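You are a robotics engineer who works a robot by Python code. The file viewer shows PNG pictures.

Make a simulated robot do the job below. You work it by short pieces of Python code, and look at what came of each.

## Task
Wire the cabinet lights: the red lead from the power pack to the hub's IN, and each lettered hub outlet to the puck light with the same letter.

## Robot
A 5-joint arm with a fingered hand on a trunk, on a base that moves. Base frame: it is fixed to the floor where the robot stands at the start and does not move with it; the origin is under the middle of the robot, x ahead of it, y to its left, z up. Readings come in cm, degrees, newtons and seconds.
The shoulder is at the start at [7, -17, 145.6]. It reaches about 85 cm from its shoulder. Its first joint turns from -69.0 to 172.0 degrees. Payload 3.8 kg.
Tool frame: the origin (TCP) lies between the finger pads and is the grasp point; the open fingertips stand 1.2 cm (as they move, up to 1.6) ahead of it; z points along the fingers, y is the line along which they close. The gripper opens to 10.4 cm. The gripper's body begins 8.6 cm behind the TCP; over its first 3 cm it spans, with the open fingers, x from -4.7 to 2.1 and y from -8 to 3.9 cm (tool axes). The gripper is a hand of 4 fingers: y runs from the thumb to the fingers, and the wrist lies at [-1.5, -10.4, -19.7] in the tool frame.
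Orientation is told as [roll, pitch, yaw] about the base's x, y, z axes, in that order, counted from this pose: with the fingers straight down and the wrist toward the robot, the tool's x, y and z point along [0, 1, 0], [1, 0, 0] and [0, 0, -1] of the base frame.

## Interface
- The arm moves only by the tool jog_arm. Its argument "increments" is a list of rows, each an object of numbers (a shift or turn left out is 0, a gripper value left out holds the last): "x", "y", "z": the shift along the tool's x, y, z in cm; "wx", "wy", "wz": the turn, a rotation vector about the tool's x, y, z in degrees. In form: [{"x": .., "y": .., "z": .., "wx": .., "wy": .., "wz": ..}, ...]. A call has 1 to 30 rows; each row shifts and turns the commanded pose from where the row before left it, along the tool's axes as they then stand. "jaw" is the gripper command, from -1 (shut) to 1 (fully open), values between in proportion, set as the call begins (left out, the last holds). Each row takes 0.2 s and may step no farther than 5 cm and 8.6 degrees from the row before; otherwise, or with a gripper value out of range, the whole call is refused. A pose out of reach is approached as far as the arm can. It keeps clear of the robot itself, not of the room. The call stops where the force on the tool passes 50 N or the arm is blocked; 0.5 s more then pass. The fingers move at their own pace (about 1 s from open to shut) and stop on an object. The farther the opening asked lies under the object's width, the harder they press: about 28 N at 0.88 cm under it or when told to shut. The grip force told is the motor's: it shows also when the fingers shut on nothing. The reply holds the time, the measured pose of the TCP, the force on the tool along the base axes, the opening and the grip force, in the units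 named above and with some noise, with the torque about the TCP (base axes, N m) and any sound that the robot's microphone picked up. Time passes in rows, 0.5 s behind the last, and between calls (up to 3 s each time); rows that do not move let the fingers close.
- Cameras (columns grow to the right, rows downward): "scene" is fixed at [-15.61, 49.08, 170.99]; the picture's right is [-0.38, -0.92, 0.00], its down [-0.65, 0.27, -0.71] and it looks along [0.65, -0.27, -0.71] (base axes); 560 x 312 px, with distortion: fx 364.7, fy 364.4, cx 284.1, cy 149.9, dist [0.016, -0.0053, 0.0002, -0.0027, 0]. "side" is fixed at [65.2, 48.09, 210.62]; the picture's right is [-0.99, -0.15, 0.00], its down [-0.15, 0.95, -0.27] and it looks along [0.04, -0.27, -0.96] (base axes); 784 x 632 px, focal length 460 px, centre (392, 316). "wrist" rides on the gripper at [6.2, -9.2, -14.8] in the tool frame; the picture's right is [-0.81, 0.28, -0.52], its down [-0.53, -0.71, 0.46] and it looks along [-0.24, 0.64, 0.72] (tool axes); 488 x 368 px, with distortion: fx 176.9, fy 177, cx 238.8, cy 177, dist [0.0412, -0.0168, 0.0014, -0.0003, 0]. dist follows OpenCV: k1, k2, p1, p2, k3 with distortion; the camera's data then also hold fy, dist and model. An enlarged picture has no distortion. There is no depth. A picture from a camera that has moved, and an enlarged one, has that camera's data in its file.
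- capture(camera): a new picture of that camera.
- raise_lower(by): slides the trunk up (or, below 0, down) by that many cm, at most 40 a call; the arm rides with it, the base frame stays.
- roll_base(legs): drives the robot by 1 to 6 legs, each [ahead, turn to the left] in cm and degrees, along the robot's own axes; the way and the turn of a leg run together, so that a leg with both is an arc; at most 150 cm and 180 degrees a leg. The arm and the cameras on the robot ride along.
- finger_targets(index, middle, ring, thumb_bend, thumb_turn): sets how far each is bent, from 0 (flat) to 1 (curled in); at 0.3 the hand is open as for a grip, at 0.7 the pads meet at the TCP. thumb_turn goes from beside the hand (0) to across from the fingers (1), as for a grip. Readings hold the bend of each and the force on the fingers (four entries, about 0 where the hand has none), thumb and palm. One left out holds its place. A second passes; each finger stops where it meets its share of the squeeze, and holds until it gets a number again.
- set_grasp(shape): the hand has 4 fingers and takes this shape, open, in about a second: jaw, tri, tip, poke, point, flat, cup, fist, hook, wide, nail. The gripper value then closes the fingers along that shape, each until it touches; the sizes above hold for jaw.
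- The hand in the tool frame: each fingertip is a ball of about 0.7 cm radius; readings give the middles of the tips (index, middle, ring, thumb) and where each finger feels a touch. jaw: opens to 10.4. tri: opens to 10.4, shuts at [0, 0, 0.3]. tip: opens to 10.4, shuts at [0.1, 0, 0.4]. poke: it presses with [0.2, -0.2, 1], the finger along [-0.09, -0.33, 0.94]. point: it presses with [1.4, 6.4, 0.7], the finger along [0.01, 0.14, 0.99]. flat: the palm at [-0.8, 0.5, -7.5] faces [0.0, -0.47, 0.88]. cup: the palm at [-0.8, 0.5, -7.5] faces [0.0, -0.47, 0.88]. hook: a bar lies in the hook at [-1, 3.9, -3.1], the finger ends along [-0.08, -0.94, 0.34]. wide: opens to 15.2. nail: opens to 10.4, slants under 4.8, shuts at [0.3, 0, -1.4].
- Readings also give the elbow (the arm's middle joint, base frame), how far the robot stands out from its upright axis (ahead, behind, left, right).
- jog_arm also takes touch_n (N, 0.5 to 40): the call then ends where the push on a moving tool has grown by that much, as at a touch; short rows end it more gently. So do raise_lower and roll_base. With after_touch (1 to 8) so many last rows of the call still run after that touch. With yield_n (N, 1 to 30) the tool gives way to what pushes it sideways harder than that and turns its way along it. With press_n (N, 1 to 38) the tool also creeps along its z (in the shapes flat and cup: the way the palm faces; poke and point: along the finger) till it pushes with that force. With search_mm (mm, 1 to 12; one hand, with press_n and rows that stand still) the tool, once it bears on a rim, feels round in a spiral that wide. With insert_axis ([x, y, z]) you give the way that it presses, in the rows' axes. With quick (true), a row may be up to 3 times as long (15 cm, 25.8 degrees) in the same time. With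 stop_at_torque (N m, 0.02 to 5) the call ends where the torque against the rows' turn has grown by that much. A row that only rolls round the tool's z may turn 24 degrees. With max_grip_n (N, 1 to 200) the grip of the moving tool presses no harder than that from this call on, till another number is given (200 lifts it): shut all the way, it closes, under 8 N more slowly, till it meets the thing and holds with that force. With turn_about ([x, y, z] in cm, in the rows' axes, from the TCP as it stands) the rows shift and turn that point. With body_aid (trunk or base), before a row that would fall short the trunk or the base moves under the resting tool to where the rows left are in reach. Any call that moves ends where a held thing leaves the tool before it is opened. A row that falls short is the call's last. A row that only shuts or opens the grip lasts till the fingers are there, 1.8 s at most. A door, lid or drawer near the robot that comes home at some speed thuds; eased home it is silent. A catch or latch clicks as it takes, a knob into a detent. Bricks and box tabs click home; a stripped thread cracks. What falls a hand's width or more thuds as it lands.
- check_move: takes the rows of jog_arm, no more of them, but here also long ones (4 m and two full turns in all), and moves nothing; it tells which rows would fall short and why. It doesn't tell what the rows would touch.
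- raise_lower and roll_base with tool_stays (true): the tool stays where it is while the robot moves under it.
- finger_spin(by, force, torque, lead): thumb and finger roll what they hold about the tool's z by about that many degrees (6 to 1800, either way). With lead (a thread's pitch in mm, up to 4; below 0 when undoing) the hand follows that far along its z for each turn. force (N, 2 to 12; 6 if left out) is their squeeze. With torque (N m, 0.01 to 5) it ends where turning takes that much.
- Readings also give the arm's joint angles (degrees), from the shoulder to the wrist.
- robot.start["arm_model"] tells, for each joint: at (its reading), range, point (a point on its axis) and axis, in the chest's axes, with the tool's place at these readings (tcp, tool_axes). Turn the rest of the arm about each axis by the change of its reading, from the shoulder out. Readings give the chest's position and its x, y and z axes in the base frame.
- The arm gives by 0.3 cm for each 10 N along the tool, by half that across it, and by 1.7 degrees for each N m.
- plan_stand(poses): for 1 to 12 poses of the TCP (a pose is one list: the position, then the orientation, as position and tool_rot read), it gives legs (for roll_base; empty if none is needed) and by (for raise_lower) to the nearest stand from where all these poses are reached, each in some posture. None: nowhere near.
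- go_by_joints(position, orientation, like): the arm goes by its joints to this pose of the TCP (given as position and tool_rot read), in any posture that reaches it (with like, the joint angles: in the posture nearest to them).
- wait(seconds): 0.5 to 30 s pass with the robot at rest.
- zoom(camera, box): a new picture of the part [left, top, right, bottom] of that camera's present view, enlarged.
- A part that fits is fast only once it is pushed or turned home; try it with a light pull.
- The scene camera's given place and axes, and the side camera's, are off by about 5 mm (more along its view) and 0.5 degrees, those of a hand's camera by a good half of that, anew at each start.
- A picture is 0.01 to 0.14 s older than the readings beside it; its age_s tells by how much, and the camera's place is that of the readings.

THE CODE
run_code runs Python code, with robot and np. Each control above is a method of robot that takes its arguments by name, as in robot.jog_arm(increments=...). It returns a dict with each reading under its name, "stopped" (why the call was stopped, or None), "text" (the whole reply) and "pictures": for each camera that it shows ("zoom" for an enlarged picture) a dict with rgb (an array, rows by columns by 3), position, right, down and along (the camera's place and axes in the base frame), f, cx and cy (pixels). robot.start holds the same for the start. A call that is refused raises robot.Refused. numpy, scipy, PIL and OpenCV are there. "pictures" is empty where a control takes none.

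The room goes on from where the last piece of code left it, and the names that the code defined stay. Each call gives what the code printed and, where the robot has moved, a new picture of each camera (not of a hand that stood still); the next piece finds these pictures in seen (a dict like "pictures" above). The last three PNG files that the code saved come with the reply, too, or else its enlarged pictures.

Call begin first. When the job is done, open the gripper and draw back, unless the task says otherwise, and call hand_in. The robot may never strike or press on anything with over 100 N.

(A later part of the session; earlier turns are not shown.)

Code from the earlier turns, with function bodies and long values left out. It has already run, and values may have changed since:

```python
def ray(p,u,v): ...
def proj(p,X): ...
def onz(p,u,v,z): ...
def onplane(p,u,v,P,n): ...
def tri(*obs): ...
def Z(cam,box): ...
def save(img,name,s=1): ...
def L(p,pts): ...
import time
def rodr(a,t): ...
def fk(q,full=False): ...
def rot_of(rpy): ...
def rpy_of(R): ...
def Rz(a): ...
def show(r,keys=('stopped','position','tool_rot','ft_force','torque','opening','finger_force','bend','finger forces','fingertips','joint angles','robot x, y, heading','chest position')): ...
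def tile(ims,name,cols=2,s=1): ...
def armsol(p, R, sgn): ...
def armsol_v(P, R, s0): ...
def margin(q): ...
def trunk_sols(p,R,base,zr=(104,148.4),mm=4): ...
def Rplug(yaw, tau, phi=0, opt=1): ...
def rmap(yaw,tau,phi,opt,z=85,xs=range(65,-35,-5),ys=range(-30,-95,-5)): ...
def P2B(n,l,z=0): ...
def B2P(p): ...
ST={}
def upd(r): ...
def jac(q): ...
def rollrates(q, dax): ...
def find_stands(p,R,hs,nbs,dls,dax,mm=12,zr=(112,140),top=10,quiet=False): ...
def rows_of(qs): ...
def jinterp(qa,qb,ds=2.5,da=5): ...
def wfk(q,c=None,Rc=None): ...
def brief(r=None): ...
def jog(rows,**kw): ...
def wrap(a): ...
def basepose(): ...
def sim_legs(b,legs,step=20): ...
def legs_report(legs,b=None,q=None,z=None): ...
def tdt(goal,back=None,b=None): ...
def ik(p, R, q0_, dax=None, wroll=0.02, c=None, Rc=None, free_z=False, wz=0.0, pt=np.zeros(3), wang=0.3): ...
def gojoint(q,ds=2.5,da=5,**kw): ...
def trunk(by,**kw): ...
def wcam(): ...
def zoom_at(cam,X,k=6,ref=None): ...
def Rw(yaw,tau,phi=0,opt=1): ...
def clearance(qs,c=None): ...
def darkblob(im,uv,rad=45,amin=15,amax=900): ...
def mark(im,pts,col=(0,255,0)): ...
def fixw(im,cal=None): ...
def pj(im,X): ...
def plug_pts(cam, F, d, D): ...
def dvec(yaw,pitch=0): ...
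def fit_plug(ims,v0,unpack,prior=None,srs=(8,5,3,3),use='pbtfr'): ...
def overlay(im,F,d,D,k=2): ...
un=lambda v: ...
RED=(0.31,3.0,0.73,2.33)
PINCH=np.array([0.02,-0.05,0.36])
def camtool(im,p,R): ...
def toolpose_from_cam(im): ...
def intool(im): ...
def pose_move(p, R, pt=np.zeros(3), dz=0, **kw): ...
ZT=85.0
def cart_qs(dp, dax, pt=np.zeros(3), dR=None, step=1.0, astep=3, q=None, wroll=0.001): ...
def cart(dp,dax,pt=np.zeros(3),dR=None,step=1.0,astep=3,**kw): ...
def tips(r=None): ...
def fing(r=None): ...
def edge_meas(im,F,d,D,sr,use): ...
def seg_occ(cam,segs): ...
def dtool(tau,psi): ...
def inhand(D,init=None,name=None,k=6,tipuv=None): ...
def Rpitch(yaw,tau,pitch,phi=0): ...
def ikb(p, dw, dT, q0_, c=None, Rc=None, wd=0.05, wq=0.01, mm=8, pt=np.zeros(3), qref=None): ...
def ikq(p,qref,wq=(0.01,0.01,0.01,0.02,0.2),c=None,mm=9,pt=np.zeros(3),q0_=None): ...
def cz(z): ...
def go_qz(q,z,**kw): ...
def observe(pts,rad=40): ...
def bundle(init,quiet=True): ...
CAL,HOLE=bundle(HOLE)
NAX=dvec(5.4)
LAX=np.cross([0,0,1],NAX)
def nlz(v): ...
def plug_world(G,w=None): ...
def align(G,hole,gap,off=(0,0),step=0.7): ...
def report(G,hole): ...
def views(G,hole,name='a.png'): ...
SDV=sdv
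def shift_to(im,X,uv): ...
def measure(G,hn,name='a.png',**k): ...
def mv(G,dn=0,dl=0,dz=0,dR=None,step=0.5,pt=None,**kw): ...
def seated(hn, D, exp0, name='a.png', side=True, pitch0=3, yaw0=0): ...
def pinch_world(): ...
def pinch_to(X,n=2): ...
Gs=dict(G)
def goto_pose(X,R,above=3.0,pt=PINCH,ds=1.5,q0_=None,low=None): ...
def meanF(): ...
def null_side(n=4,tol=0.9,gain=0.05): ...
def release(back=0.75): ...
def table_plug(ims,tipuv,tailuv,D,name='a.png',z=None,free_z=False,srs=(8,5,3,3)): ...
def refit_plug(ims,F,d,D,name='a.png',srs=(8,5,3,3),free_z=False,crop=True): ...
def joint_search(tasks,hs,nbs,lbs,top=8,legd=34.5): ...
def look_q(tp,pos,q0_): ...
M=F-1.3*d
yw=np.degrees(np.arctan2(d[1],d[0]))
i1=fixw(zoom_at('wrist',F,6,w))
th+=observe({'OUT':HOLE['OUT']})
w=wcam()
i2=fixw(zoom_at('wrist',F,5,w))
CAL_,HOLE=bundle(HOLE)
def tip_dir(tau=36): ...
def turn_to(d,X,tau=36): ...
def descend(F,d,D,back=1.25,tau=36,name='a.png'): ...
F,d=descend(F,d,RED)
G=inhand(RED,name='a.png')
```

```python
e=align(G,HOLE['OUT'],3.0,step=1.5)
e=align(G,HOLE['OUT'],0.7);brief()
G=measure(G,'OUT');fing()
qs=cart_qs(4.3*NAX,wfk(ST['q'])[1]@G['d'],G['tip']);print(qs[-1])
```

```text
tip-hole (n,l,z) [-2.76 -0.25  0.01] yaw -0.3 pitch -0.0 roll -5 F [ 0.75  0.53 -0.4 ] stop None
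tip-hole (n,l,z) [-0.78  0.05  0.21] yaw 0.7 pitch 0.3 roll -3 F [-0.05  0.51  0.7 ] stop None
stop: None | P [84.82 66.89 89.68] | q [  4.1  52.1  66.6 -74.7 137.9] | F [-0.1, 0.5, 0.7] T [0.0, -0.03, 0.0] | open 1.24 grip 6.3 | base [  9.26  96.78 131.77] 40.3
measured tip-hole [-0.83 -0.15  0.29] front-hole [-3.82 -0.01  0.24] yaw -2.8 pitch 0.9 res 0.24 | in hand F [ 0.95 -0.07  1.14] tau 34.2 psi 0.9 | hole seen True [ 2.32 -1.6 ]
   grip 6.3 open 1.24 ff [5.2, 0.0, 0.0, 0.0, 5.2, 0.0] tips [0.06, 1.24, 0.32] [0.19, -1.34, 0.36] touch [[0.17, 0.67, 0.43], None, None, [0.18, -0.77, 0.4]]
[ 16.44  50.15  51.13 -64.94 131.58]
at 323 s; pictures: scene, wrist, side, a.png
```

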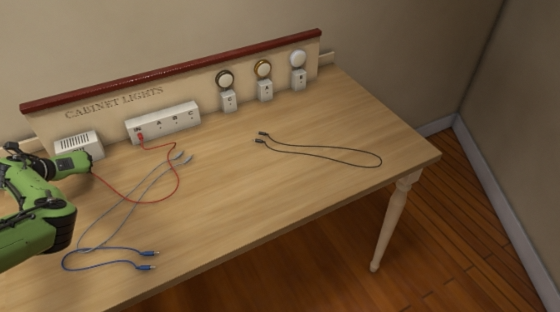

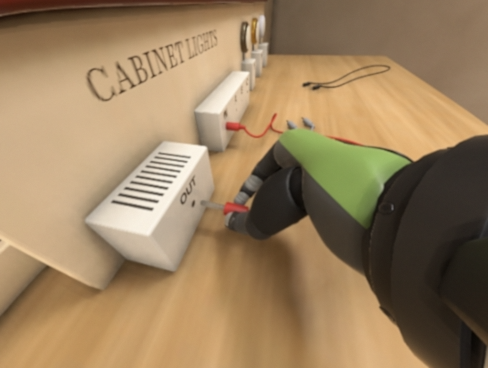

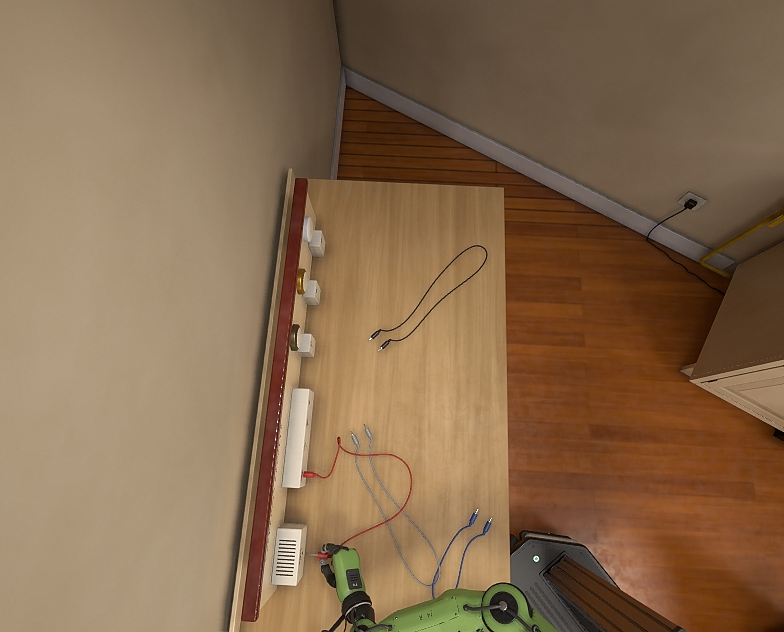

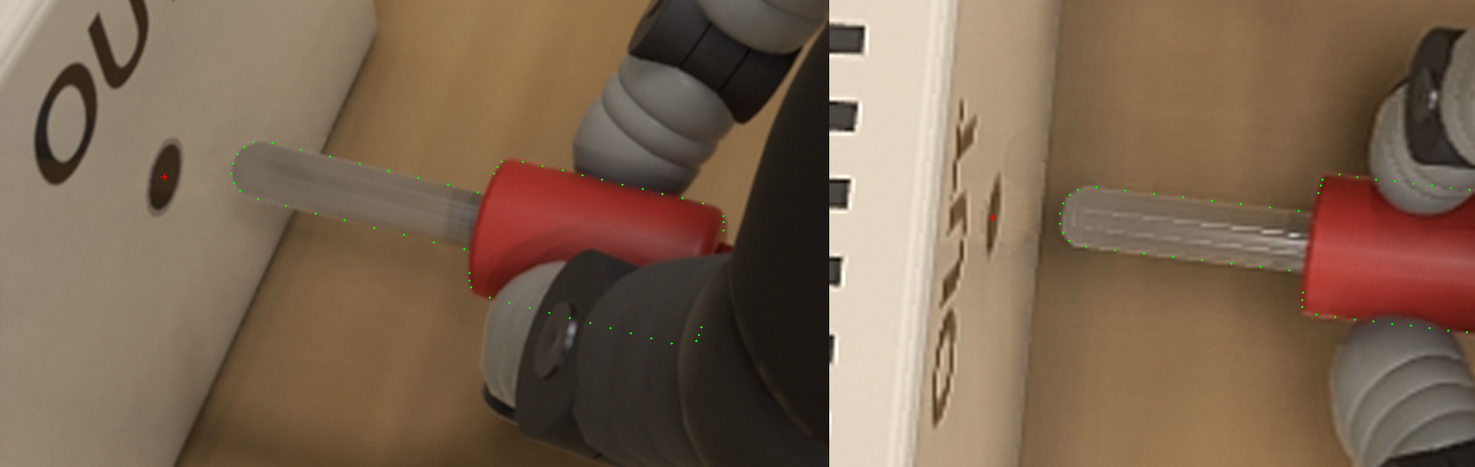

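```python
def servo(G,hn,gap=0.3,n=4,tol=0.07,side=True):
    for k in range(n):
        e=G['err'];ang=np.degrees(np.cross(G['dw'],NAX))
        if np.hypot(e[1],e[2])<tol and abs(e[0]+gap)<0.25 and np.linalg.norm(ang)<1.8: break
        mv(G,-gap-e[0] if abs(e[0]+gap)>0.15 else 0,-e[1],-e[2],dR=ang if np.linalg.norm(ang)>1.0 else None)
        G=measure(G,hn,side=side)
    return G
G=servo(G,'OUT')
if np.hypot(*G['err'][1:])<0.12:
    r=mv(G,-G['err'][0]+0.8,-G['err'][1],-G['err'][2],step=0.15,touch_n=3);fing();print(meanF())
    G2=measure(G,'OUT','b.png',find=False)
```

```text
moved: stop None | F [ 0.41  0.06 -0.1 ] | TCP [84.6  67.72 89.33] grip 5.6 
measured tip-hole [-0.34  0.03 -0.18] front-hole [-3.34  0.02 -0.17] yaw 0.3 pitch -0.2 res 0.25 | in hand F [1.02 0.01 1.19] tau 34.0 psi 1.0 | hole seen True [ 2.32 -1.6 ]
  moved: stop None | F [-0.06  0.41  0.2 ] | TCP [84.67 67.86 89.54] grip 6.4 
measured tip-hole [-0.29  0.06  0.04] front-hole [-3.29  0.03  0.02] yaw 0.7 pitch 0.5 res 0.25 | in hand F [0.94 0.05 1.31] tau 34.0 psi 0.4 | hole seen True [ 2.32 -1.6 ]
  moved: stop None | F [-0.83 -0.32  0.6 ] | TCP [84.58 67.71 89.31] grip 6.6 
measured tip-hole [-0.31 -0.02 -0.06] front-hole [-3.31 -0.05 -0.15] yaw 0.6 pitch 1.7 res 0.23 | in hand F [1.04 0.   1.25] tau 34.0 psi 0.5 | hole seen True [ 2.32 -1.6 ]
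  moved: stop None | F [-0.37 -0.77 -0.1 ] | TCP [84.58 67.77 89.53] grip 5.9 
measured tip-hole [-0.39  0.06  0.04] front-hole [-3.39  0.07  0.05] yaw -0.1 pitch -0.3 res 0.24 | in hand F [ 1.   -0.05  1.21] tau 34.2 psi 0.6 | hole seen True [ 2.32 -1.6 ]
  moved: stop None | F [ 0.62  0.14 -0.1 ] | TCP [85.86 67.78 89.57] grip 6.9 
   grip 6.9 open 1.2 ff [5.1, 0.0, 0.0, 0.0, 5.1, 0.1] tips [0.06, 1.24, 0.32] [0.19, -1.34, 0.36] touch [[0.04, 0.65, 0.43], None, None, [0.11, -0.63, 0.44]]
(array([-0.11,  0.41, -0.22]), array([-0.02,  0.  ,  0.01]))
measured tip-hole [ 0.82 -0.01 -0.1 ] front-hole [-2.18  0.   -0.01] yaw -0.2 pitch -1.7 res 0.25 | in hand F [ 0.98 -0.03  1.3 ] tau 35.0 psi 0.5 | hole seen False [ 2.32 -1.6 ]
at 329 s; pictures: scene, wrist, side, a.png, b.png
```

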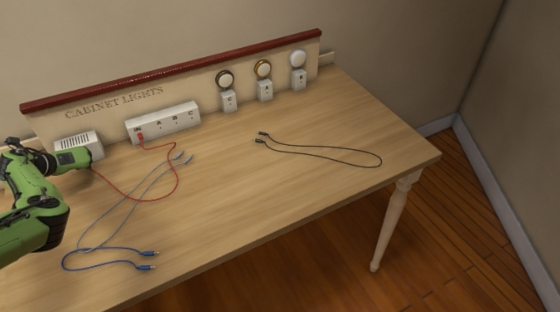

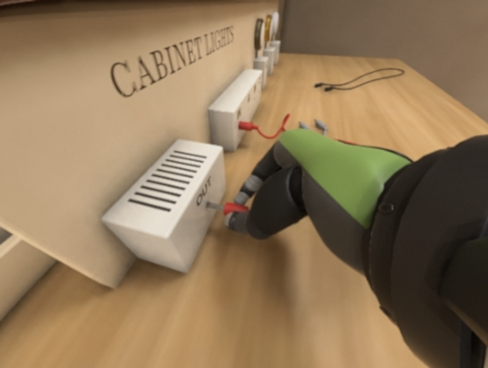

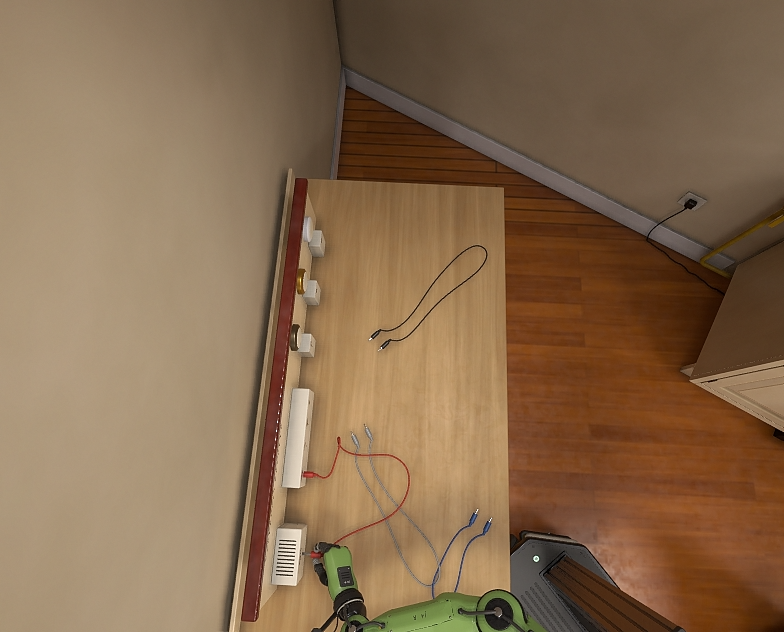

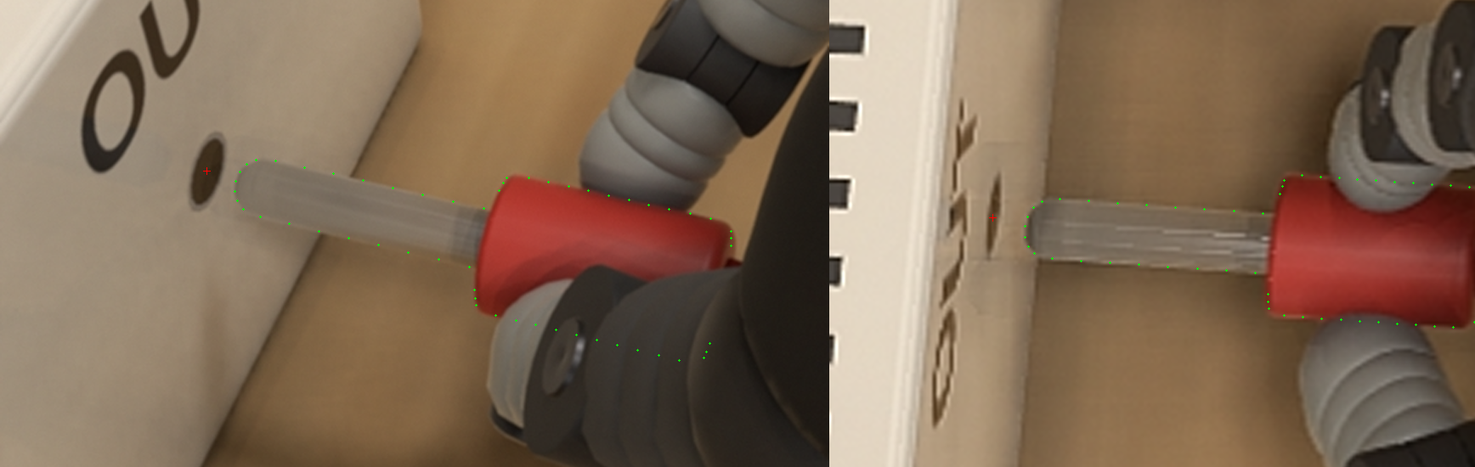

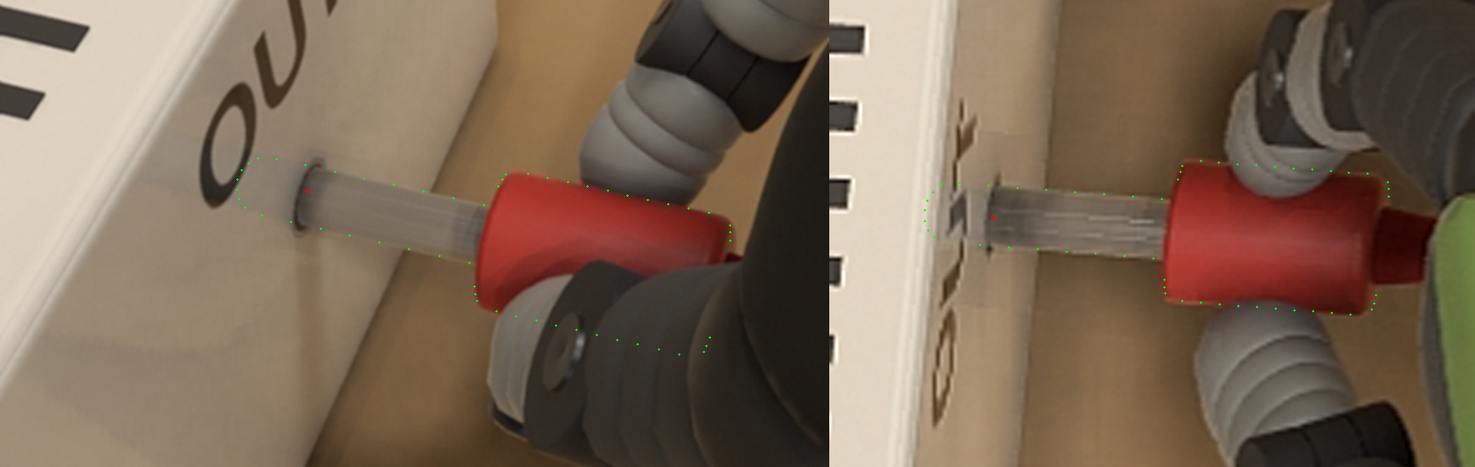

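```python
def heard(r): return [l for l in r['text'].split('\n') if l.startswith('heard')]
def push(total,stepn=0.35,fmax=22,gain=0.035,grip=200,minsep=None):
    done=0;f=np.zeros(3);snap=False
    while done<total:
        Gs['d']=ST['R'].T@NAX
        qs=cart_qs(stepn*NAX+np.clip(f[1]*gain,-.12,.12)*LAX+[0,0,np.clip(f[2]*gain,-.12,.12)],wfk(ST['q'])[1]@Gs['d'],PINCH,step=0.13)
        r=jog(rows_of(qs),max_grip_n=grip,touch_n=15);done+=stepn
        f=nlz(np.array(r['ft_force']));sep=r['fingertips'][0][1]-r['fingertips'][3][1];h=heard(r)
        print('  %.2f F'%done,f,'TCP',nlz(ST['p']),'grip',r['finger_force'],'sep %.2f'%sep,h,r['stopped'] or '')
        if h and 'snap' in h[0]: snap=True;break
        if r['stopped'] or f[0]<-fmax or (minsep and sep<minsep): break
    return snap
r=jog([{}]*3,jaw=-1,max_grip_n=200);fing()
snap=push(3.6,minsep=2.05);fing()
F,d,ex=seated('OUT',RED,max(0.25,nlz(HOLE['OUT']-pinch_world())[0]-1.25),'b.png',pitch0=0)
```

```text
grip 12.4 open 1.22 ff [10.4, 0.0, 0.1, 0.0, 10.3, 0.1] tips [0.1, 1.08, 0.28] [0.14, -1.29, 0.25] touch [[0.12, 0.66, 0.33], None, None, [0.19, -0.69, 0.29]]
  0.35 F [-0.15 -0.49  1.  ] TCP [86.07 67.66 89.62] grip 12.9 sep 2.37 [] 
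  0.70 F [-3.5  -0.87 -0.3 ] TCP [86.29 67.81 89.57] grip 27.8 sep 2.21 [] 
  1.05 F [-2.79  0.26  0.3 ] TCP [86.82 67.76 89.62] grip 27.8 sep 2.16 [] 
  1.40 F [-5.82 -0.96  0.  ] TCP [86.98 67.66 89.63] grip 28.3 sep 2.16 [] 
  1.75 F [-9.24 -1.04  0.7 ] TCP [87.18 67.76 89.6 ] grip 28.1 sep 2.12 [] 
  2.10 F [-8.93  1.15  0.3 ] TCP [87.58 67.73 89.75] grip 28.2 sep 2.10 [] 
  2.45 F [-8.72  0.22  0.  ] TCP [87.82 67.6  89.65] grip 27.9 sep 2.13 [] 
  2.80 F [-9.34  2.09  0.1 ] TCP [88.19 67.67 89.71] grip 28.3 sep 2.11 ['heard: snap'] 
   grip 28.3 open 0.85 ff [21.6, 0.1, 0.1, 0.0, 21.4, 0.0] tips [0.1, 1.03, 0.28] [0.13, -1.08, 0.18] touch [[0.04, 0.74, 0.43], None, None, [0.05, -0.73, 0.37]]
exposed -0.04 yaw 0.9 pitch 5.4 off [ 0.   -0.09] res 0.34
at 338 s; pictures: scene, wrist, side, b.png
```

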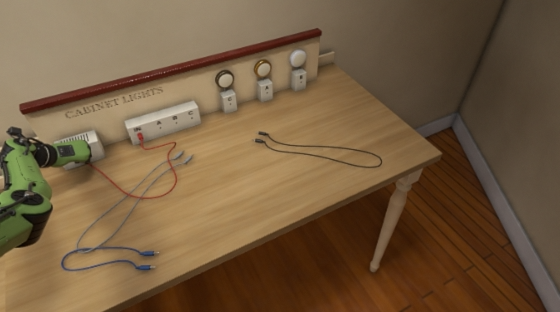

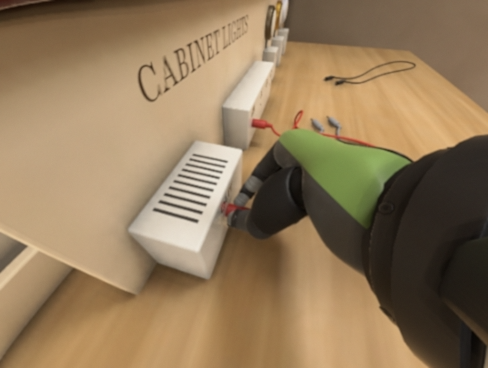

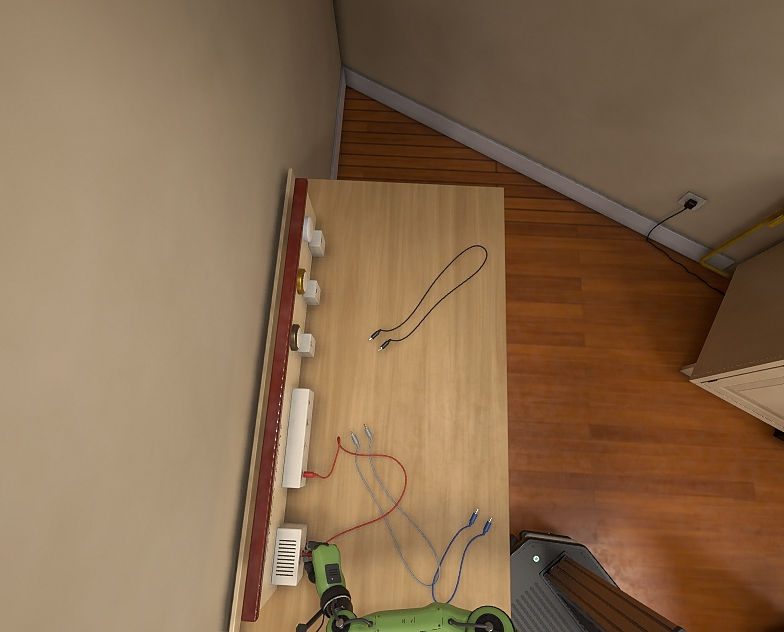

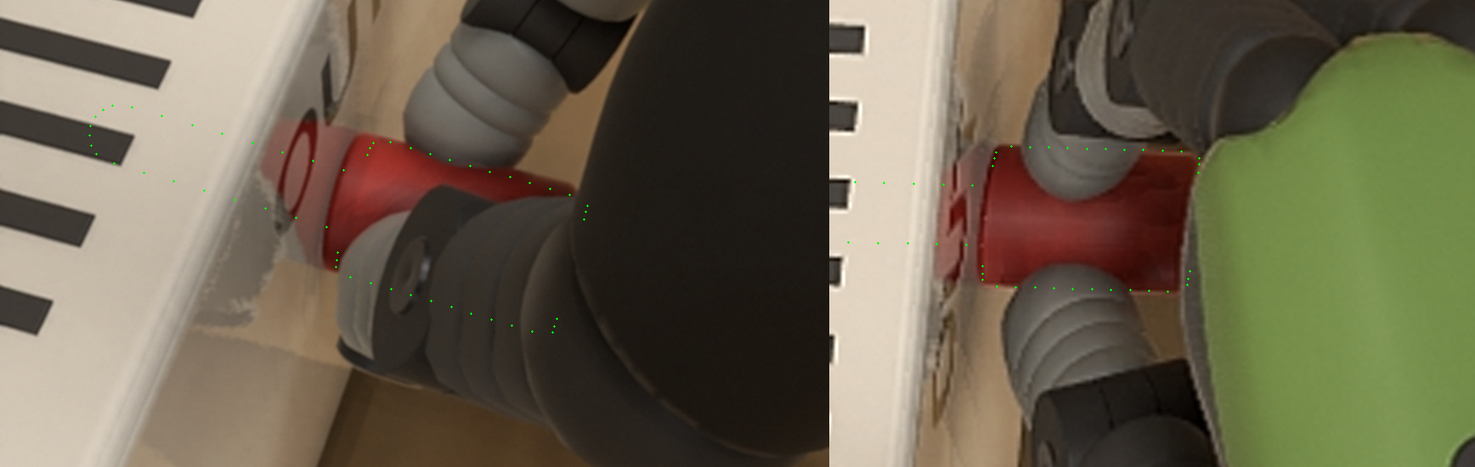

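```python
release(0.4)
r=trunk(147-ST['c'][2])
a=Z('side',[290,405,500,620]);save(a,'a.png',1.3)
b=Z('scene',[50,110,230,280]);save(b,'b.png',1.8)
```

```text
moved: stop None | F [-1.76 -0.54 -1.5 ] | TCP [88.13 67.78 89.78] grip 27.9 
stop: None | P [88.87 66.83 89.77] | q [ 17.7  50.2  50.3 -66.4 125.1] | F [0.2, 0.5, 0.6] T [0.02, -0.02, 0.02] | open 2.89 grip 0.0 | base [  9.24  96.63 131.73] 40.3
stop: None | P [83.34 66.83 94.77] | q [  0.3  56.7  77.3 -86.4 132.8] | F [-0.5, 0.5, -0.6] T [0.0, 0.02, -0.02] | open 2.89 grip 0.0 | base [  9.22  96.64 131.73] 40.3
at 345 s; pictures: scene, wrist, side, a.png, b.png
```

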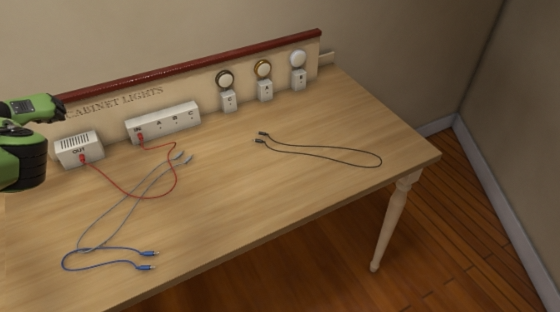

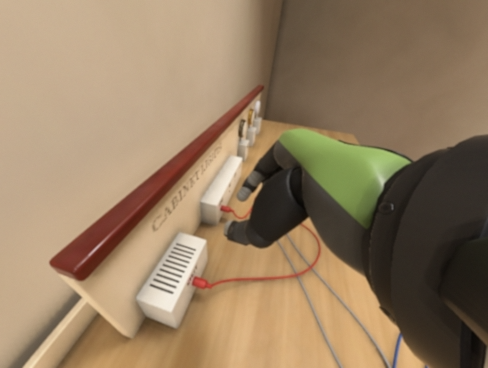

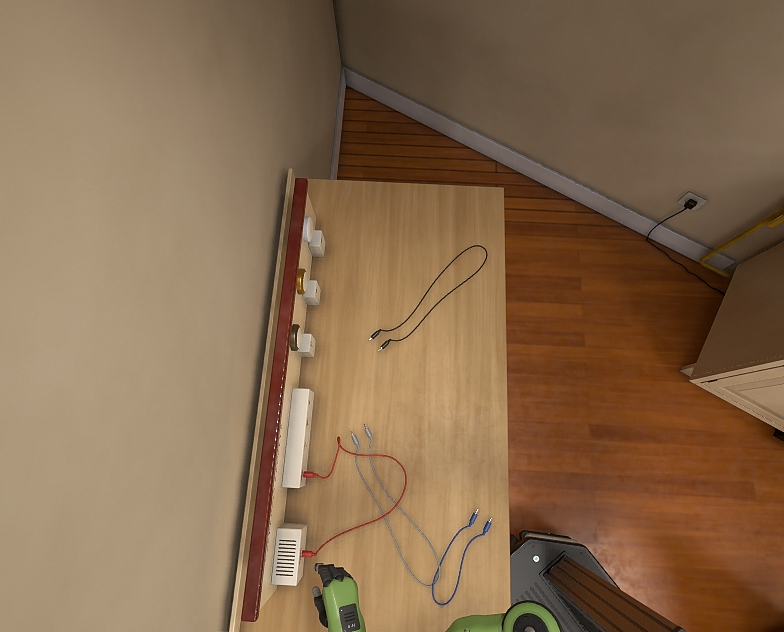

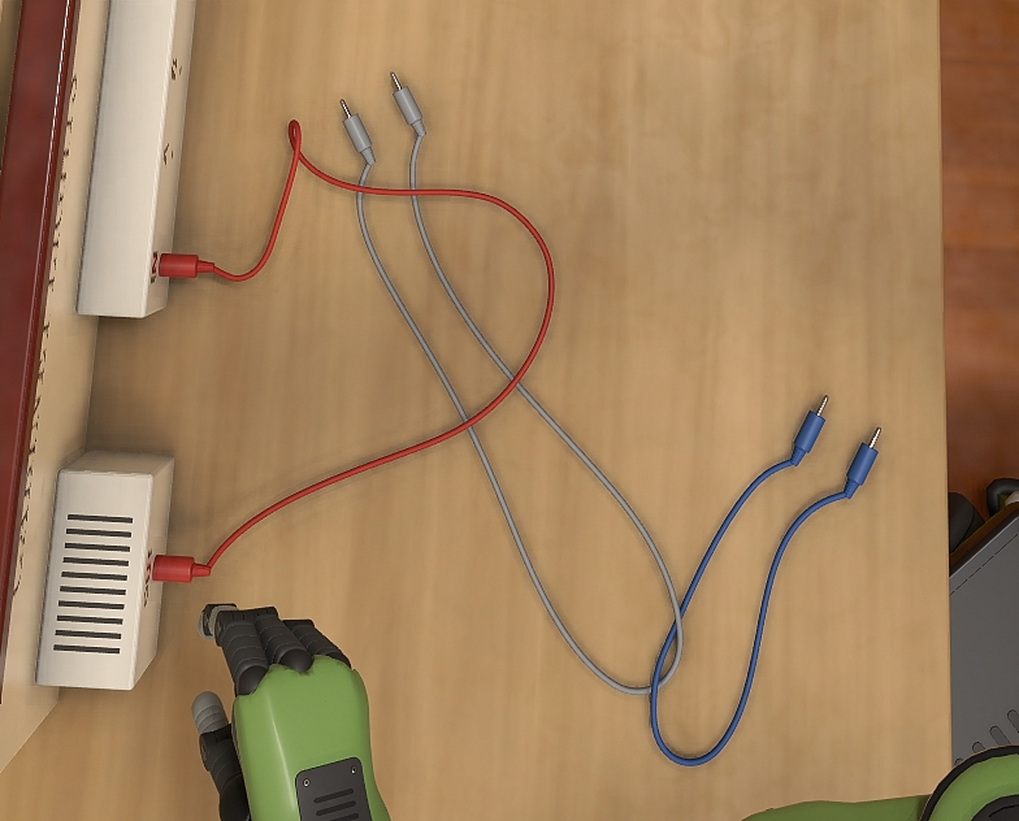

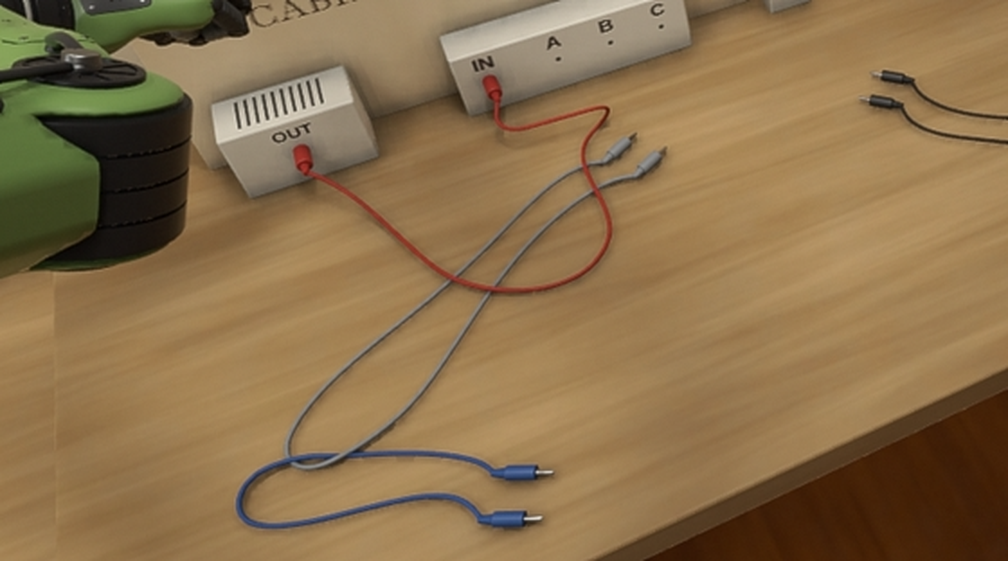

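```python
SM=(0.175,1.4,0.55,2.3)
s1=zoom_at('side',P2B(46.5,58,85.5),6,SDV);save(s1,'c.png')
def stand_ok(nb,lb,h,legd=34.5):
    if min(np.hypot(nb-44,lb-82),np.hypot(nb-44,lb-98),np.hypot(nb-44,lb+30.4))<legd: return False
    C=np.array([[-6,13,0],[-6,-13,0],[-19,13,0],[-19,-13,0.]])@Rz(h).T+[nb,lb,0]
    return C[:,0].max()<35 and nb<30 and nb>-36
def wide_search(p,yaw,taus,opt,hs,nbs,lbs,top=6,mm=12):
    out=[]
    for tau in taus:
      R=Rplug(yaw,tau,0,opt)
      for h in hs:
        for nb in nbs:
          for lb in lbs:
            if not stand_ok(nb,lb,h) or not 35<np.hypot(p[0]-nb,p[1]-lb)<92: continue
            for z,q,E in trunk_sols(p,R,(nb,lb,h),zr=(108,142),mm=mm):
                if E[2]<99: continue
                rr=np.abs(rollrates(q,Rz(yaw-h)@[1,0,0])).max();out.append((rr,tau,h,nb,lb,round(z,1),q.round(0).tolist(),E.round(0).tolist()))
    out.sort(key=lambda k:k[0])
    for k in out[:top]: print(round(k[0],1),k[1:])
    print(len(out));return out
t0=time.time()
for tau in (0,20,36):
    o=wide_search([45,59.2,86.2],-116.4,[tau],2,range(-40,60,10),range(-30,12,5),range(60,136,5))
print(time.time()-t0)
```

```text
0.6 (0, 40, -5, 85, np.float64(141.4), [-45.0, 54.0, 100.0, -53.0, 107.0], [20.0, 47.0, 127.0])
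0.6 (0, 30, 0, 85, np.float64(136.6), [-44.0, 56.0, 115.0, -63.0, 99.0], [21.0, 43.0, 124.0])
0.6 (0, 40, -5, 80, np.float64(140.2), [-39.0, 49.0, 105.0, -62.0, 100.0], [19.0, 45.0, 120.0])
0.7 (0, 40, -25, 70, np.float64(141.3), [11.0, 34.0, 63.0, -58.0, 65.0], [10.0, 53.0, 114.0])
0.7 (0, 50, -25, 60, np.float64(139.5), [8.0, 36.0, 69.0, -68.0, 74.0], [12.0, 47.0, 113.0])
0.7 (0, 50, -5, 75, np.float64(139.7), [-46.0, 53.0, 109.0, -67.0, 115.0], [25.0, 42.0, 123.0])
104
0.5 (20, 10, 10, 110, np.float64(140.7), [-35.0, 54.0, 92.0, -48.0, 66.0], [15.0, 65.0, 125.0])
0.6 (20, 20, 5, 105, np.float64(140.9), [-39.0, 55.0, 94.0, -54.0, 76.0], [17.0, 63.0, 123.0])
0.7 (20, 10, 10, 105, np.float64(137.0), [-39.0, 57.0, 107.0, -61.0, 70.0], [16.0, 62.0, 117.0])
0.8 (20, 10, 5, 105, np.float64(139.7), [-24.0, 46.0, 95.0, -59.0, 54.0], [13.0, 65.0, 117.0])
0.8 (20, 30, 5, 120, np.float64(141.0), [-53.0, 61.0, 60.0, -19.0, 96.0], [24.0, 77.0, 129.0])
0.8 (20, 20, 5, 100, np.float64(138.0), [-39.0, 55.0, 105.0, -65.0, 76.0], [17.0, 57.0, 121.0])
131
0.6 (36, 20, 10, 130, np.float64(141.7), [-25.0, 54.0, 39.0, -18.0, 56.0], [26.0, 88.0, 123.0])
0.6 (36, 40, 5, 125, np.float64(141.0), [-47.0, 52.0, 39.0, -19.0, 85.0], [28.0, 87.0, 125.0])
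0.7 (36, 20, 10, 120, np.float64(137.2), [-53.0, 67.0, 82.0, -48.0, 84.0], [25.0, 74.0, 127.0])
0.7 (36, 30, 5, 120, np.float64(141.3), [-44.0, 57.0, 63.0, -39.0, 78.0], [24.0, 79.0, 126.0])
0.8 (36, 10, 10, 125, np.float64(139.0), [-26.0, 56.0, 68.0, -40.0, 51.0], [20.0, 82.0, 120.0])
0.8 (36, 20, 5, 125, np.float64(142.0), [-22.0, 53.0, 49.0, -31.0, 53.0], [23.0, 85.0, 121.0])
178
14.125039100646973
at 345 s; pictures: c.png
```

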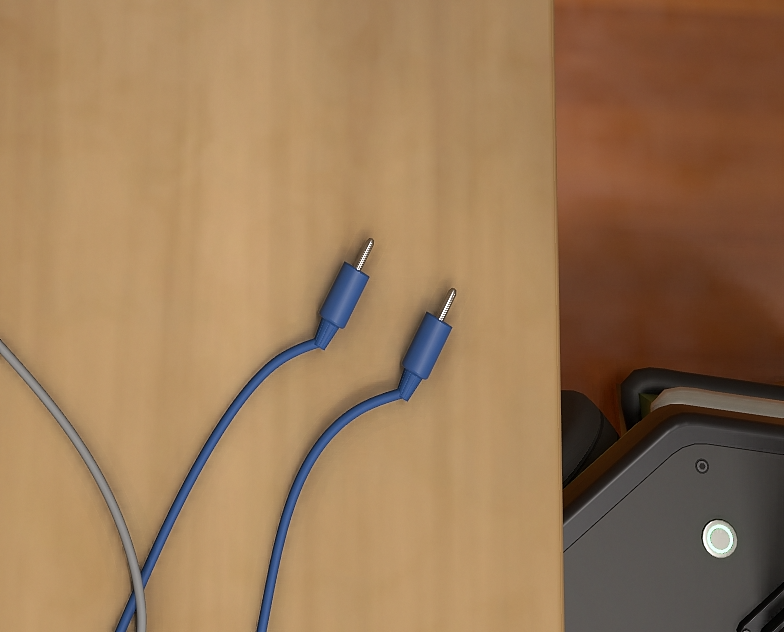

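```python
z=85.6;A=onz(s1,454,288,z);B=onz(s1,405,398,z);d=(A-B)/np.linalg.norm(A-B);print(np.linalg.norm(A-B))
un=lambda v:(np.r_[v[:2],z],dvec(v[2]),(0.175,v[3],v[4],v[5]))
v,e=fit_plug([s1],[*(A-1.4*d)[:2],np.degrees(np.arctan2(d[1],d[0])),1.4,0.55,2.3],un,srs=(5,3,2.5));print(v,e)
Fb2,db2=table_plug([s1],(454,288),(405,398),SM,'a.png')
Fb1,db1=table_plug([s1],(372,238),(320,348),SM,None)
for yaw in (0,-25):
  for nn in (76,66):
    print('place',nn,yaw);o=wide_search([nn,22,86.5],yaw,[0],2,range(50,125,10),range(-10,26,4),range(-20,50,4),top=3)
```

```text
4.807523324451855
[  38.28   62.38 -111.49    1.36    0.58    2.35] 0.17571834888389076
plug mid [38.71 63.48 85.6 ] P [45.14 59.09 85.6 ] yaw base -111.9 P -117.9 pitch 0.0 res 0.56
plug mid [42.34 62.08 85.6 ] P [48.59 57.31 85.6 ] yaw base -111.8 P -117.8 pitch 0.0 res 0.61
place 76 0
2.2 (0, 110, 10, 20, np.float64(128.7), [137.0, 134.0, 26.0, -99.0, -119.0], [53.0, 24.0, 113.0])
2.2 (0, 120, 10, 8, np.float64(128.8), [141.0, 134.0, 31.0, -96.0, -112.0], [51.0, 20.0, 113.0])
2.9 (0, 90, 18, 36, np.float64(139.5), [-53.0, 43.0, 15.0, 75.0, 43.0], [58.0, 25.0, 122.0])
204
place 66 0
2.2 (0, 100, 2, 32, np.float64(127.9), [132.0, 134.0, 20.0, -102.0, -127.0], [45.0, 27.0, 114.0])
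2.5 (0, 110, 10, -16, np.float64(140.3), [-49.0, 64.0, 57.0, 20.0, 79.0], [55.0, -2.0, 128.0])
2.6 (0, 90, 18, 0, np.float64(142.0), [-53.0, 61.0, 90.0, 0.0, 61.0], [65.0, -4.0, 130.0])
276
place 76 -25
1.6 (0, 100, 14, -8, np.float64(140.3), [-48.0, 65.0, 64.0, 4.0, 92.0], [61.0, -1.0, 129.0])
1.8 (0, 80, 22, 4, np.float64(139.2), [-50.0, 67.0, 94.0, -14.0, 78.0], [69.0, -6.0, 128.0])
1.9 (0, 100, 10, -4, np.float64(140.1), [-47.0, 63.0, 52.0, 15.0, 90.0], [57.0, 2.0, 127.0])
318
place 66 -25
1.1 (0, 80, 22, 4, np.float64(141.6), [-46.0, 50.0, 106.0, -28.0, 61.0], [63.0, -10.0, 124.0])
1.2 (0, 90, 18, -4, np.float64(141.4), [-46.0, 57.0, 97.0, -25.0, 76.0], [64.0, -8.0, 127.0])
1.3 (0, 100, 14, -12, np.float64(140.6), [-48.0, 65.0, 85.0, -18.0, 92.0], [61.0, -6.0, 129.0])
335
at 345 s; pictures: a.png
```

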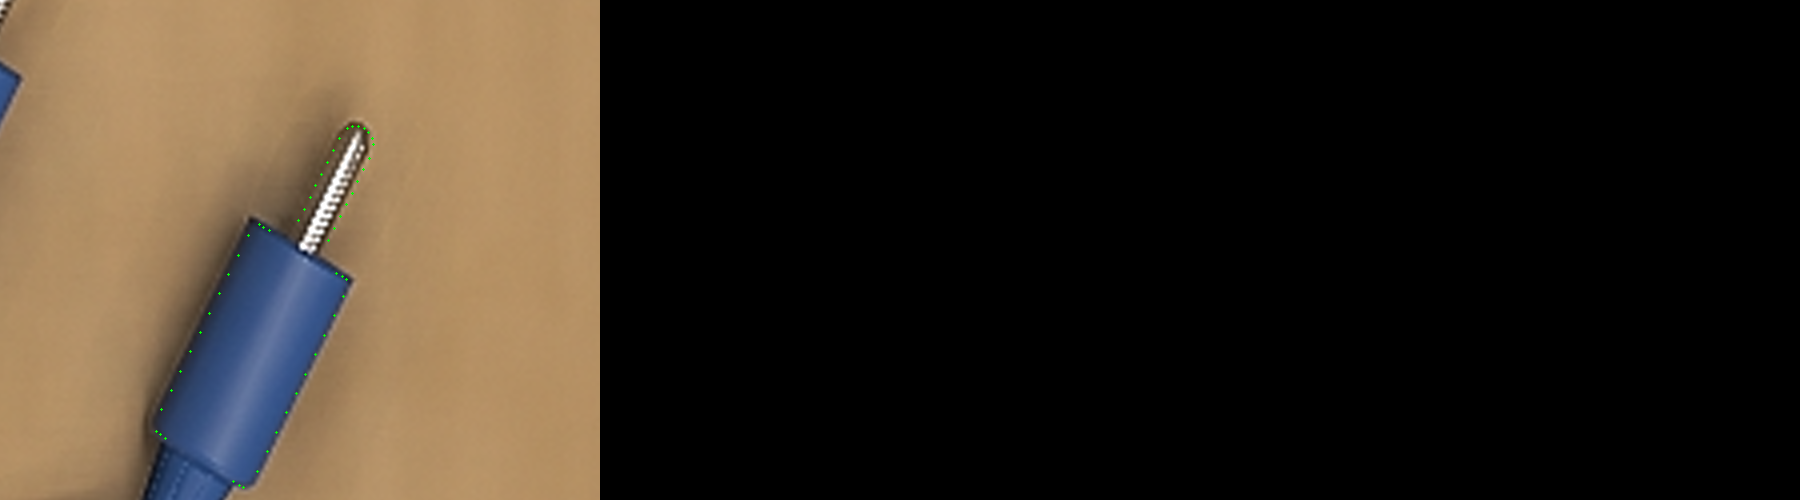

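```python
SM=(0.175,1.4,0.58,2.33)
print('pick');o=wide_search([45.1,59.1,86.2],-117.9,[25],2,range(0,50,10),range(-10,12,4),range(92,116,4),top=8)
for yaw in (0,-20):
  for nn in (74,66):
    print('place',nn,yaw);o=wide_search([nn,22,86.5],yaw,[25],2,range(40,100,10),range(-10,26,4),range(-10,50,4),top=4)
```

```text
pick
0.7 (25, 10, 10, 112, np.float64(139.5), [-34.0, 55.0, 92.0, -53.0, 64.0], [17.0, 69.0, 119.0])
0.7 (25, 20, 6, 108, np.float64(140.6), [-39.0, 55.0, 91.0, -56.0, 75.0], [19.0, 65.0, 123.0])
0.8 (25, 10, 6, 112, np.float64(141.2), [-22.0, 48.0, 83.0, -52.0, 52.0], [15.0, 71.0, 119.0])
0.8 (25, 10, 10, 108, np.float64(136.9), [-36.0, 56.0, 103.0, -63.0, 66.0], [16.0, 63.0, 120.0])
0.9 (25, 20, 6, 104, np.float64(138.5), [-40.0, 56.0, 101.0, -65.0, 76.0], [19.0, 61.0, 122.0])
0.9 (25, 10, 2, 112, np.float64(141.7), [-12.0, 44.0, 75.0, -51.0, 44.0], [14.0, 73.0, 117.0])
0.9 (25, 0, 10, 112, np.float64(137.9), [-18.0, 46.0, 94.0, -58.0, 41.0], [13.0, 71.0, 114.0])
0.9 (25, 10, 6, 108, np.float64(138.2), [-25.0, 50.0, 95.0, -62.0, 55.0], [14.0, 66.0, 117.0])
71
place 74 0
1.4 (25, 90, 14, -6, np.float64(140.8), [-38.0, 59.0, 79.0, -12.0, 41.0], [60.0, -7.0, 125.0])
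1.5 (25, 80, 18, 2, np.float64(141.9), [-38.0, 53.0, 89.0, -16.0, 28.0], [61.0, -9.0, 124.0])
1.6 (25, 80, 22, -2, np.float64(136.5), [-40.0, 59.0, 106.0, -31.0, 35.0], [67.0, -12.0, 121.0])
1.7 (25, 90, 10, -6, np.float64(138.1), [-41.0, 66.0, 75.0, -7.0, 49.0], [58.0, -6.0, 126.0])
408
place 66 0
1.3 (25, 90, 14, -10, np.float64(137.4), [-38.0, 60.0, 99.0, -32.0, 42.0], [60.0, -11.0, 122.0])
1.4 (25, 90, 6, -6, np.float64(140.8), [-38.0, 59.0, 79.0, -12.0, 41.0], [52.0, -7.0, 125.0])
1.5 (25, 80, 10, 2, np.float64(141.9), [-38.0, 53.0, 89.0, -16.0, 28.0], [53.0, -9.0, 124.0])
1.6 (25, 80, 14, -2, np.float64(136.5), [-40.0, 59.0, 106.0, -31.0, 35.0], [59.0, -12.0, 121.0])
366
place 74 -20
0.7 (25, 90, 14, -6, np.float64(141.7), [-31.0, 53.0, 82.0, -32.0, 48.0], [58.0, -7.0, 123.0])
0.7 (25, 80, 18, -2, np.float64(139.9), [-28.0, 48.0, 95.0, -42.0, 35.0], [60.0, -10.0, 119.0])
0.9 (25, 80, 22, -2, np.float64(133.7), [-36.0, 58.0, 113.0, -55.0, 46.0], [67.0, -11.0, 117.0])
0.9 (25, 70, 22, 2, np.float64(138.0), [-24.0, 39.0, 107.0, -49.0, 19.0], [58.0, -13.0, 113.0])
312
place 66 -20
0.6 (25, 90, 14, -10, np.float64(137.3), [-30.0, 53.0, 101.0, -52.0, 47.0], [58.0, -11.0, 118.0])
0.7 (25, 90, 10, -10, np.float64(141.8), [-24.0, 47.0, 85.0, -40.0, 40.0], [52.0, -10.0, 120.0])
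0.7 (25, 90, 6, -6, np.float64(141.7), [-31.0, 53.0, 82.0, -32.0, 48.0], [50.0, -7.0, 123.0])
0.7 (25, 80, 10, -2, np.float64(139.9), [-28.0, 48.0, 95.0, -42.0, 35.0], [52.0, -10.0, 119.0])
252
at 345 s; pictures: none, as the robot has not moved
```

```python
b=basepose()
for tau in (8,14,20):
  for t in (8,12,16,20,24):
    for dh in (0,-10):
      b1=sim_legs(b,[[-t,0],[0,dh]])[-1]
      for z,q,E in trunk_sols([45.1,59.1,86.2],Rplug(-117.9,tau,0,2),b1,zr=(108,143),mm=8):
        print(tau,t,dh,b1.round(0),round(z,1),q.round(0),np.abs(rollrates(q,Rz(-117.9-b1[2])@[1,0,0])).max().round(1))
```

```text
8 8 -10 [ 3. 92. 30.] 136.6 [-57.  67. 114. -63. 112.] 0.9
8 12 -10 [ 0. 89. 30.] 139.6 [-40.  51. 107. -64.  90.] 0.7
8 16 0 [-3. 86. 40.] 142.5 [-42.  50.  99. -61.  99.] 0.6
8 16 -10 [-3. 86. 30.] 140.2 [-30.  45. 103. -67.  81.] 0.7
8 20 -10 [-6. 84. 30.] 139.6 [-22.  41. 101. -71.  75.] 0.8
8 24 -10 [-9. 81. 30.] 138.0 [-15.  39. 100. -76.  69.] 0.9
14 8 -10 [ 3. 92. 30.] 138.0 [-47.  56. 112. -70.  94.] 0.8
14 12 0 [ 0. 89. 40.] 141.3 [-48.  53. 103. -66. 101.] 0.7
14 12 -10 [ 0. 89. 30.] 138.7 [-36.  49. 108. -73.  83.] 0.8
14 16 0 [-3. 86. 40.] 142.6 [-38.  47.  98. -68.  91.] 0.8
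14 16 -10 [-3. 86. 30.] 138.1 [-28.  45. 107. -77.  76.] 0.8
14 20 -10 [-6. 84. 30.] 136.6 [-20.  42. 106. -82.  70.] 0.9
14 24 0 [-9. 81. 40.] 142.3 [-22.  42.  92. -73.  79.] 0.8
14 24 -10 [-9. 81. 30.] 134.0 [-12.  40. 105. -87.  64.] 1.0
20 8 0 [ 3. 92. 40.] 140.0 [-54.  55. 107. -71. 102.] 0.9
20 8 -10 [ 3. 92. 30.] 137.2 [-43.  53. 113. -78.  86.] 0.9
20 12 0 [ 0. 89. 40.] 141.2 [-44.  49. 103. -73.  92.] 0.9
20 12 -10 [ 0. 89. 30.] 136.8 [-34.  49. 111. -82.  78.] 1.0
20 16 0 [-3. 86. 40.] 141.5 [-35.  46.  99. -75.  85.] 0.9
20 16 -10 [-3. 86. 30.] 135.4 [-25.  46. 110. -87.  71.] 1.0
20 20 0 [-6. 84. 40.] 141.0 [-27.  44.  97. -78.  79.] 0.9
20 20 -10 [-6. 84. 30.] 132.9 [-17.  43. 110. -93.  65.] 1.1
20 24 0 [-9. 81. 40.] 139.7 [-20.  43.  95. -82.  74.] 0.9
20 24 -10 [-9. 81. 30.] 129.2 [  -8.   42.  111. -100.   59.] 1.2
at 345 s; pictures: none, as the robot has not moved
```

```python
legs=[[-12.,0.],[0.,-10.]];legs_report(legs)
r=upd(robot.roll_base(legs=legs));brief()
r=jog([{}]*3,jaw=-0.55,max_grip_n=14)
yw=np.degrees(np.arctan2(db2[1],db2[0]));M=Fb2-1.2*db2;M[2]=85.95
zf=goto_pose(M,Rplug(yw,14,0,2),above=7,q0_=[-36,49,108,-73,83],ds=2)
w=wcam();i1=fixw(zoom_at('wrist',Fb2,5,w));save(overlay(i1,Fb2,db2,SM),'a.png')
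```

```text
end [ 0.2  89.08 30.28] hand max n 88.4 hand l range 47.0 67.0 n min 69.0 hand z 109.0 column max n 13.2 leg dist 37.7 base n min 0.0
stop: None | P [ 67.69  46.44 109.94] | q [  0.4  56.6  77.4 -86.5 132.7] | F [-0.4, -0.4, 0.0] T [0.01, 0.0, 0.01] | open 2.89 grip 0.1 | base [  0.08  88.96 147.09] 30.0
plan q [-35.3  48.5 108.1 -73.   82.3] trunk 138.7 via 147.0 clearance [ 72.47  90.66 114.02]
stop: None | P [45.34 59.05 93.29] | q [-35.5  48.5 107.8 -72.4  82.6] | F [-0.6, -0.2, -0.2] T [0.01, 0.01, -0.03] | open 2.34 grip 0.1 | base [  0.23  89.04 146.04] 30.0
at 356 s; pictures: scene, wrist, side, a.png
```

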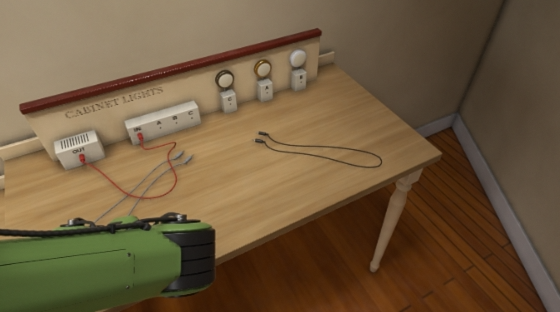

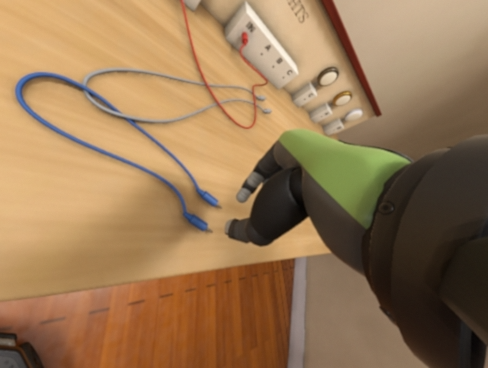

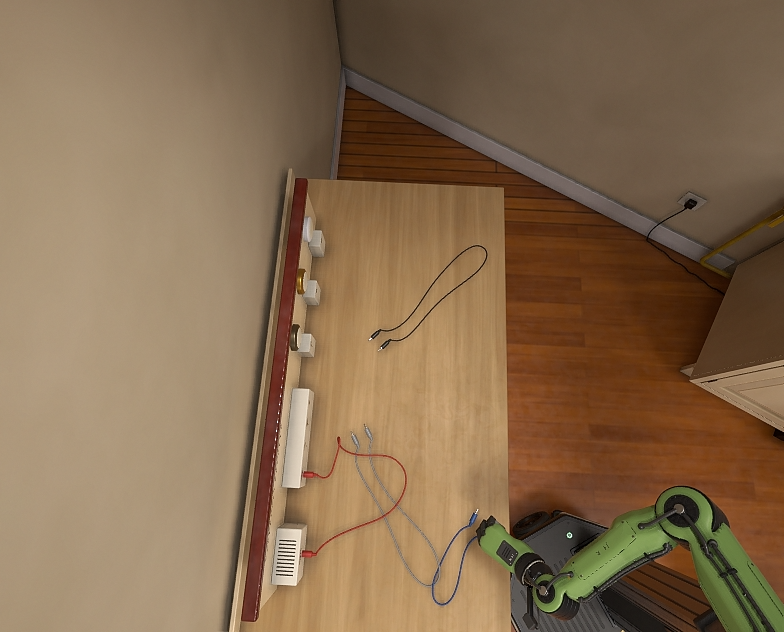

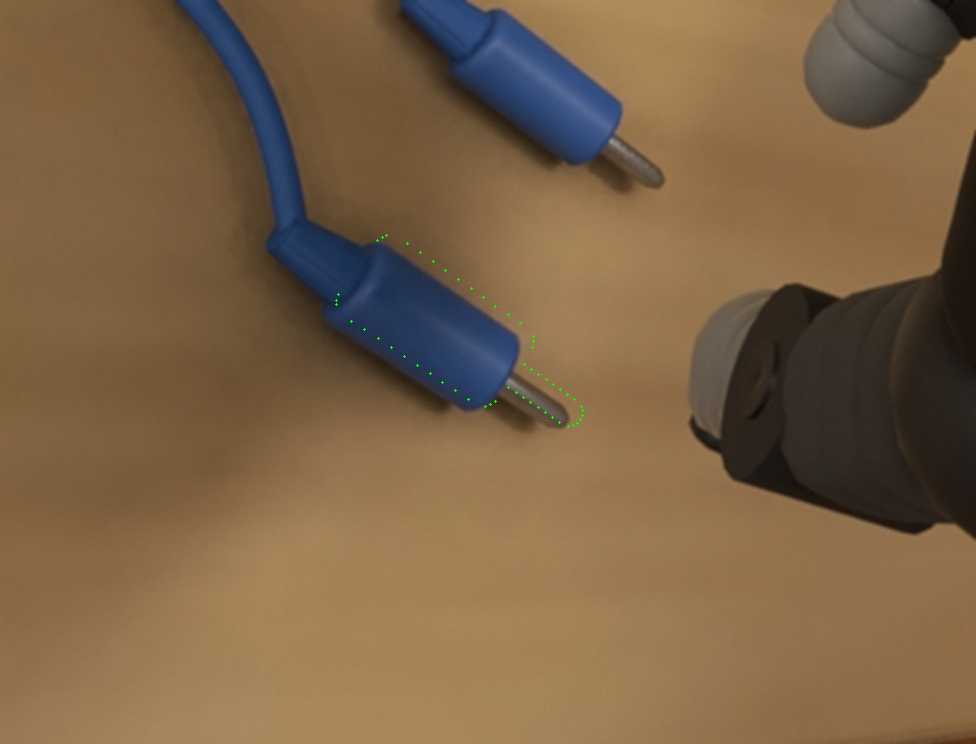

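```python
F,d=table_plug([i1],(568/2,423/2),(285/2,232/2),SM,'b.png')
F,d=descend(F,d,SM,back=1.25,tau=166)
```

```text
plug mid [38.61 63.72 85.63] P [45.06 59.33 85.63] yaw base -111.2 P -117.2 pitch -0.0 res 0.31
touch: the force on the tool changed by as much as was asked; the commanded pose is now the measured one tips z [85.86 86.02] [[0.29, 1.96, 1.25], None, None, None]
plug mid [38.73 63.51 85.63] P [45.16 59.12 85.63] yaw base -108.8 P -114.8 pitch -0.0 res 0.43
pinch behind front 1.40, left -0.14, above axis 0.37, yaw err -2.3, roll 0.3
at 362 s; pictures: scene, wrist, side, b.png, a.png
```

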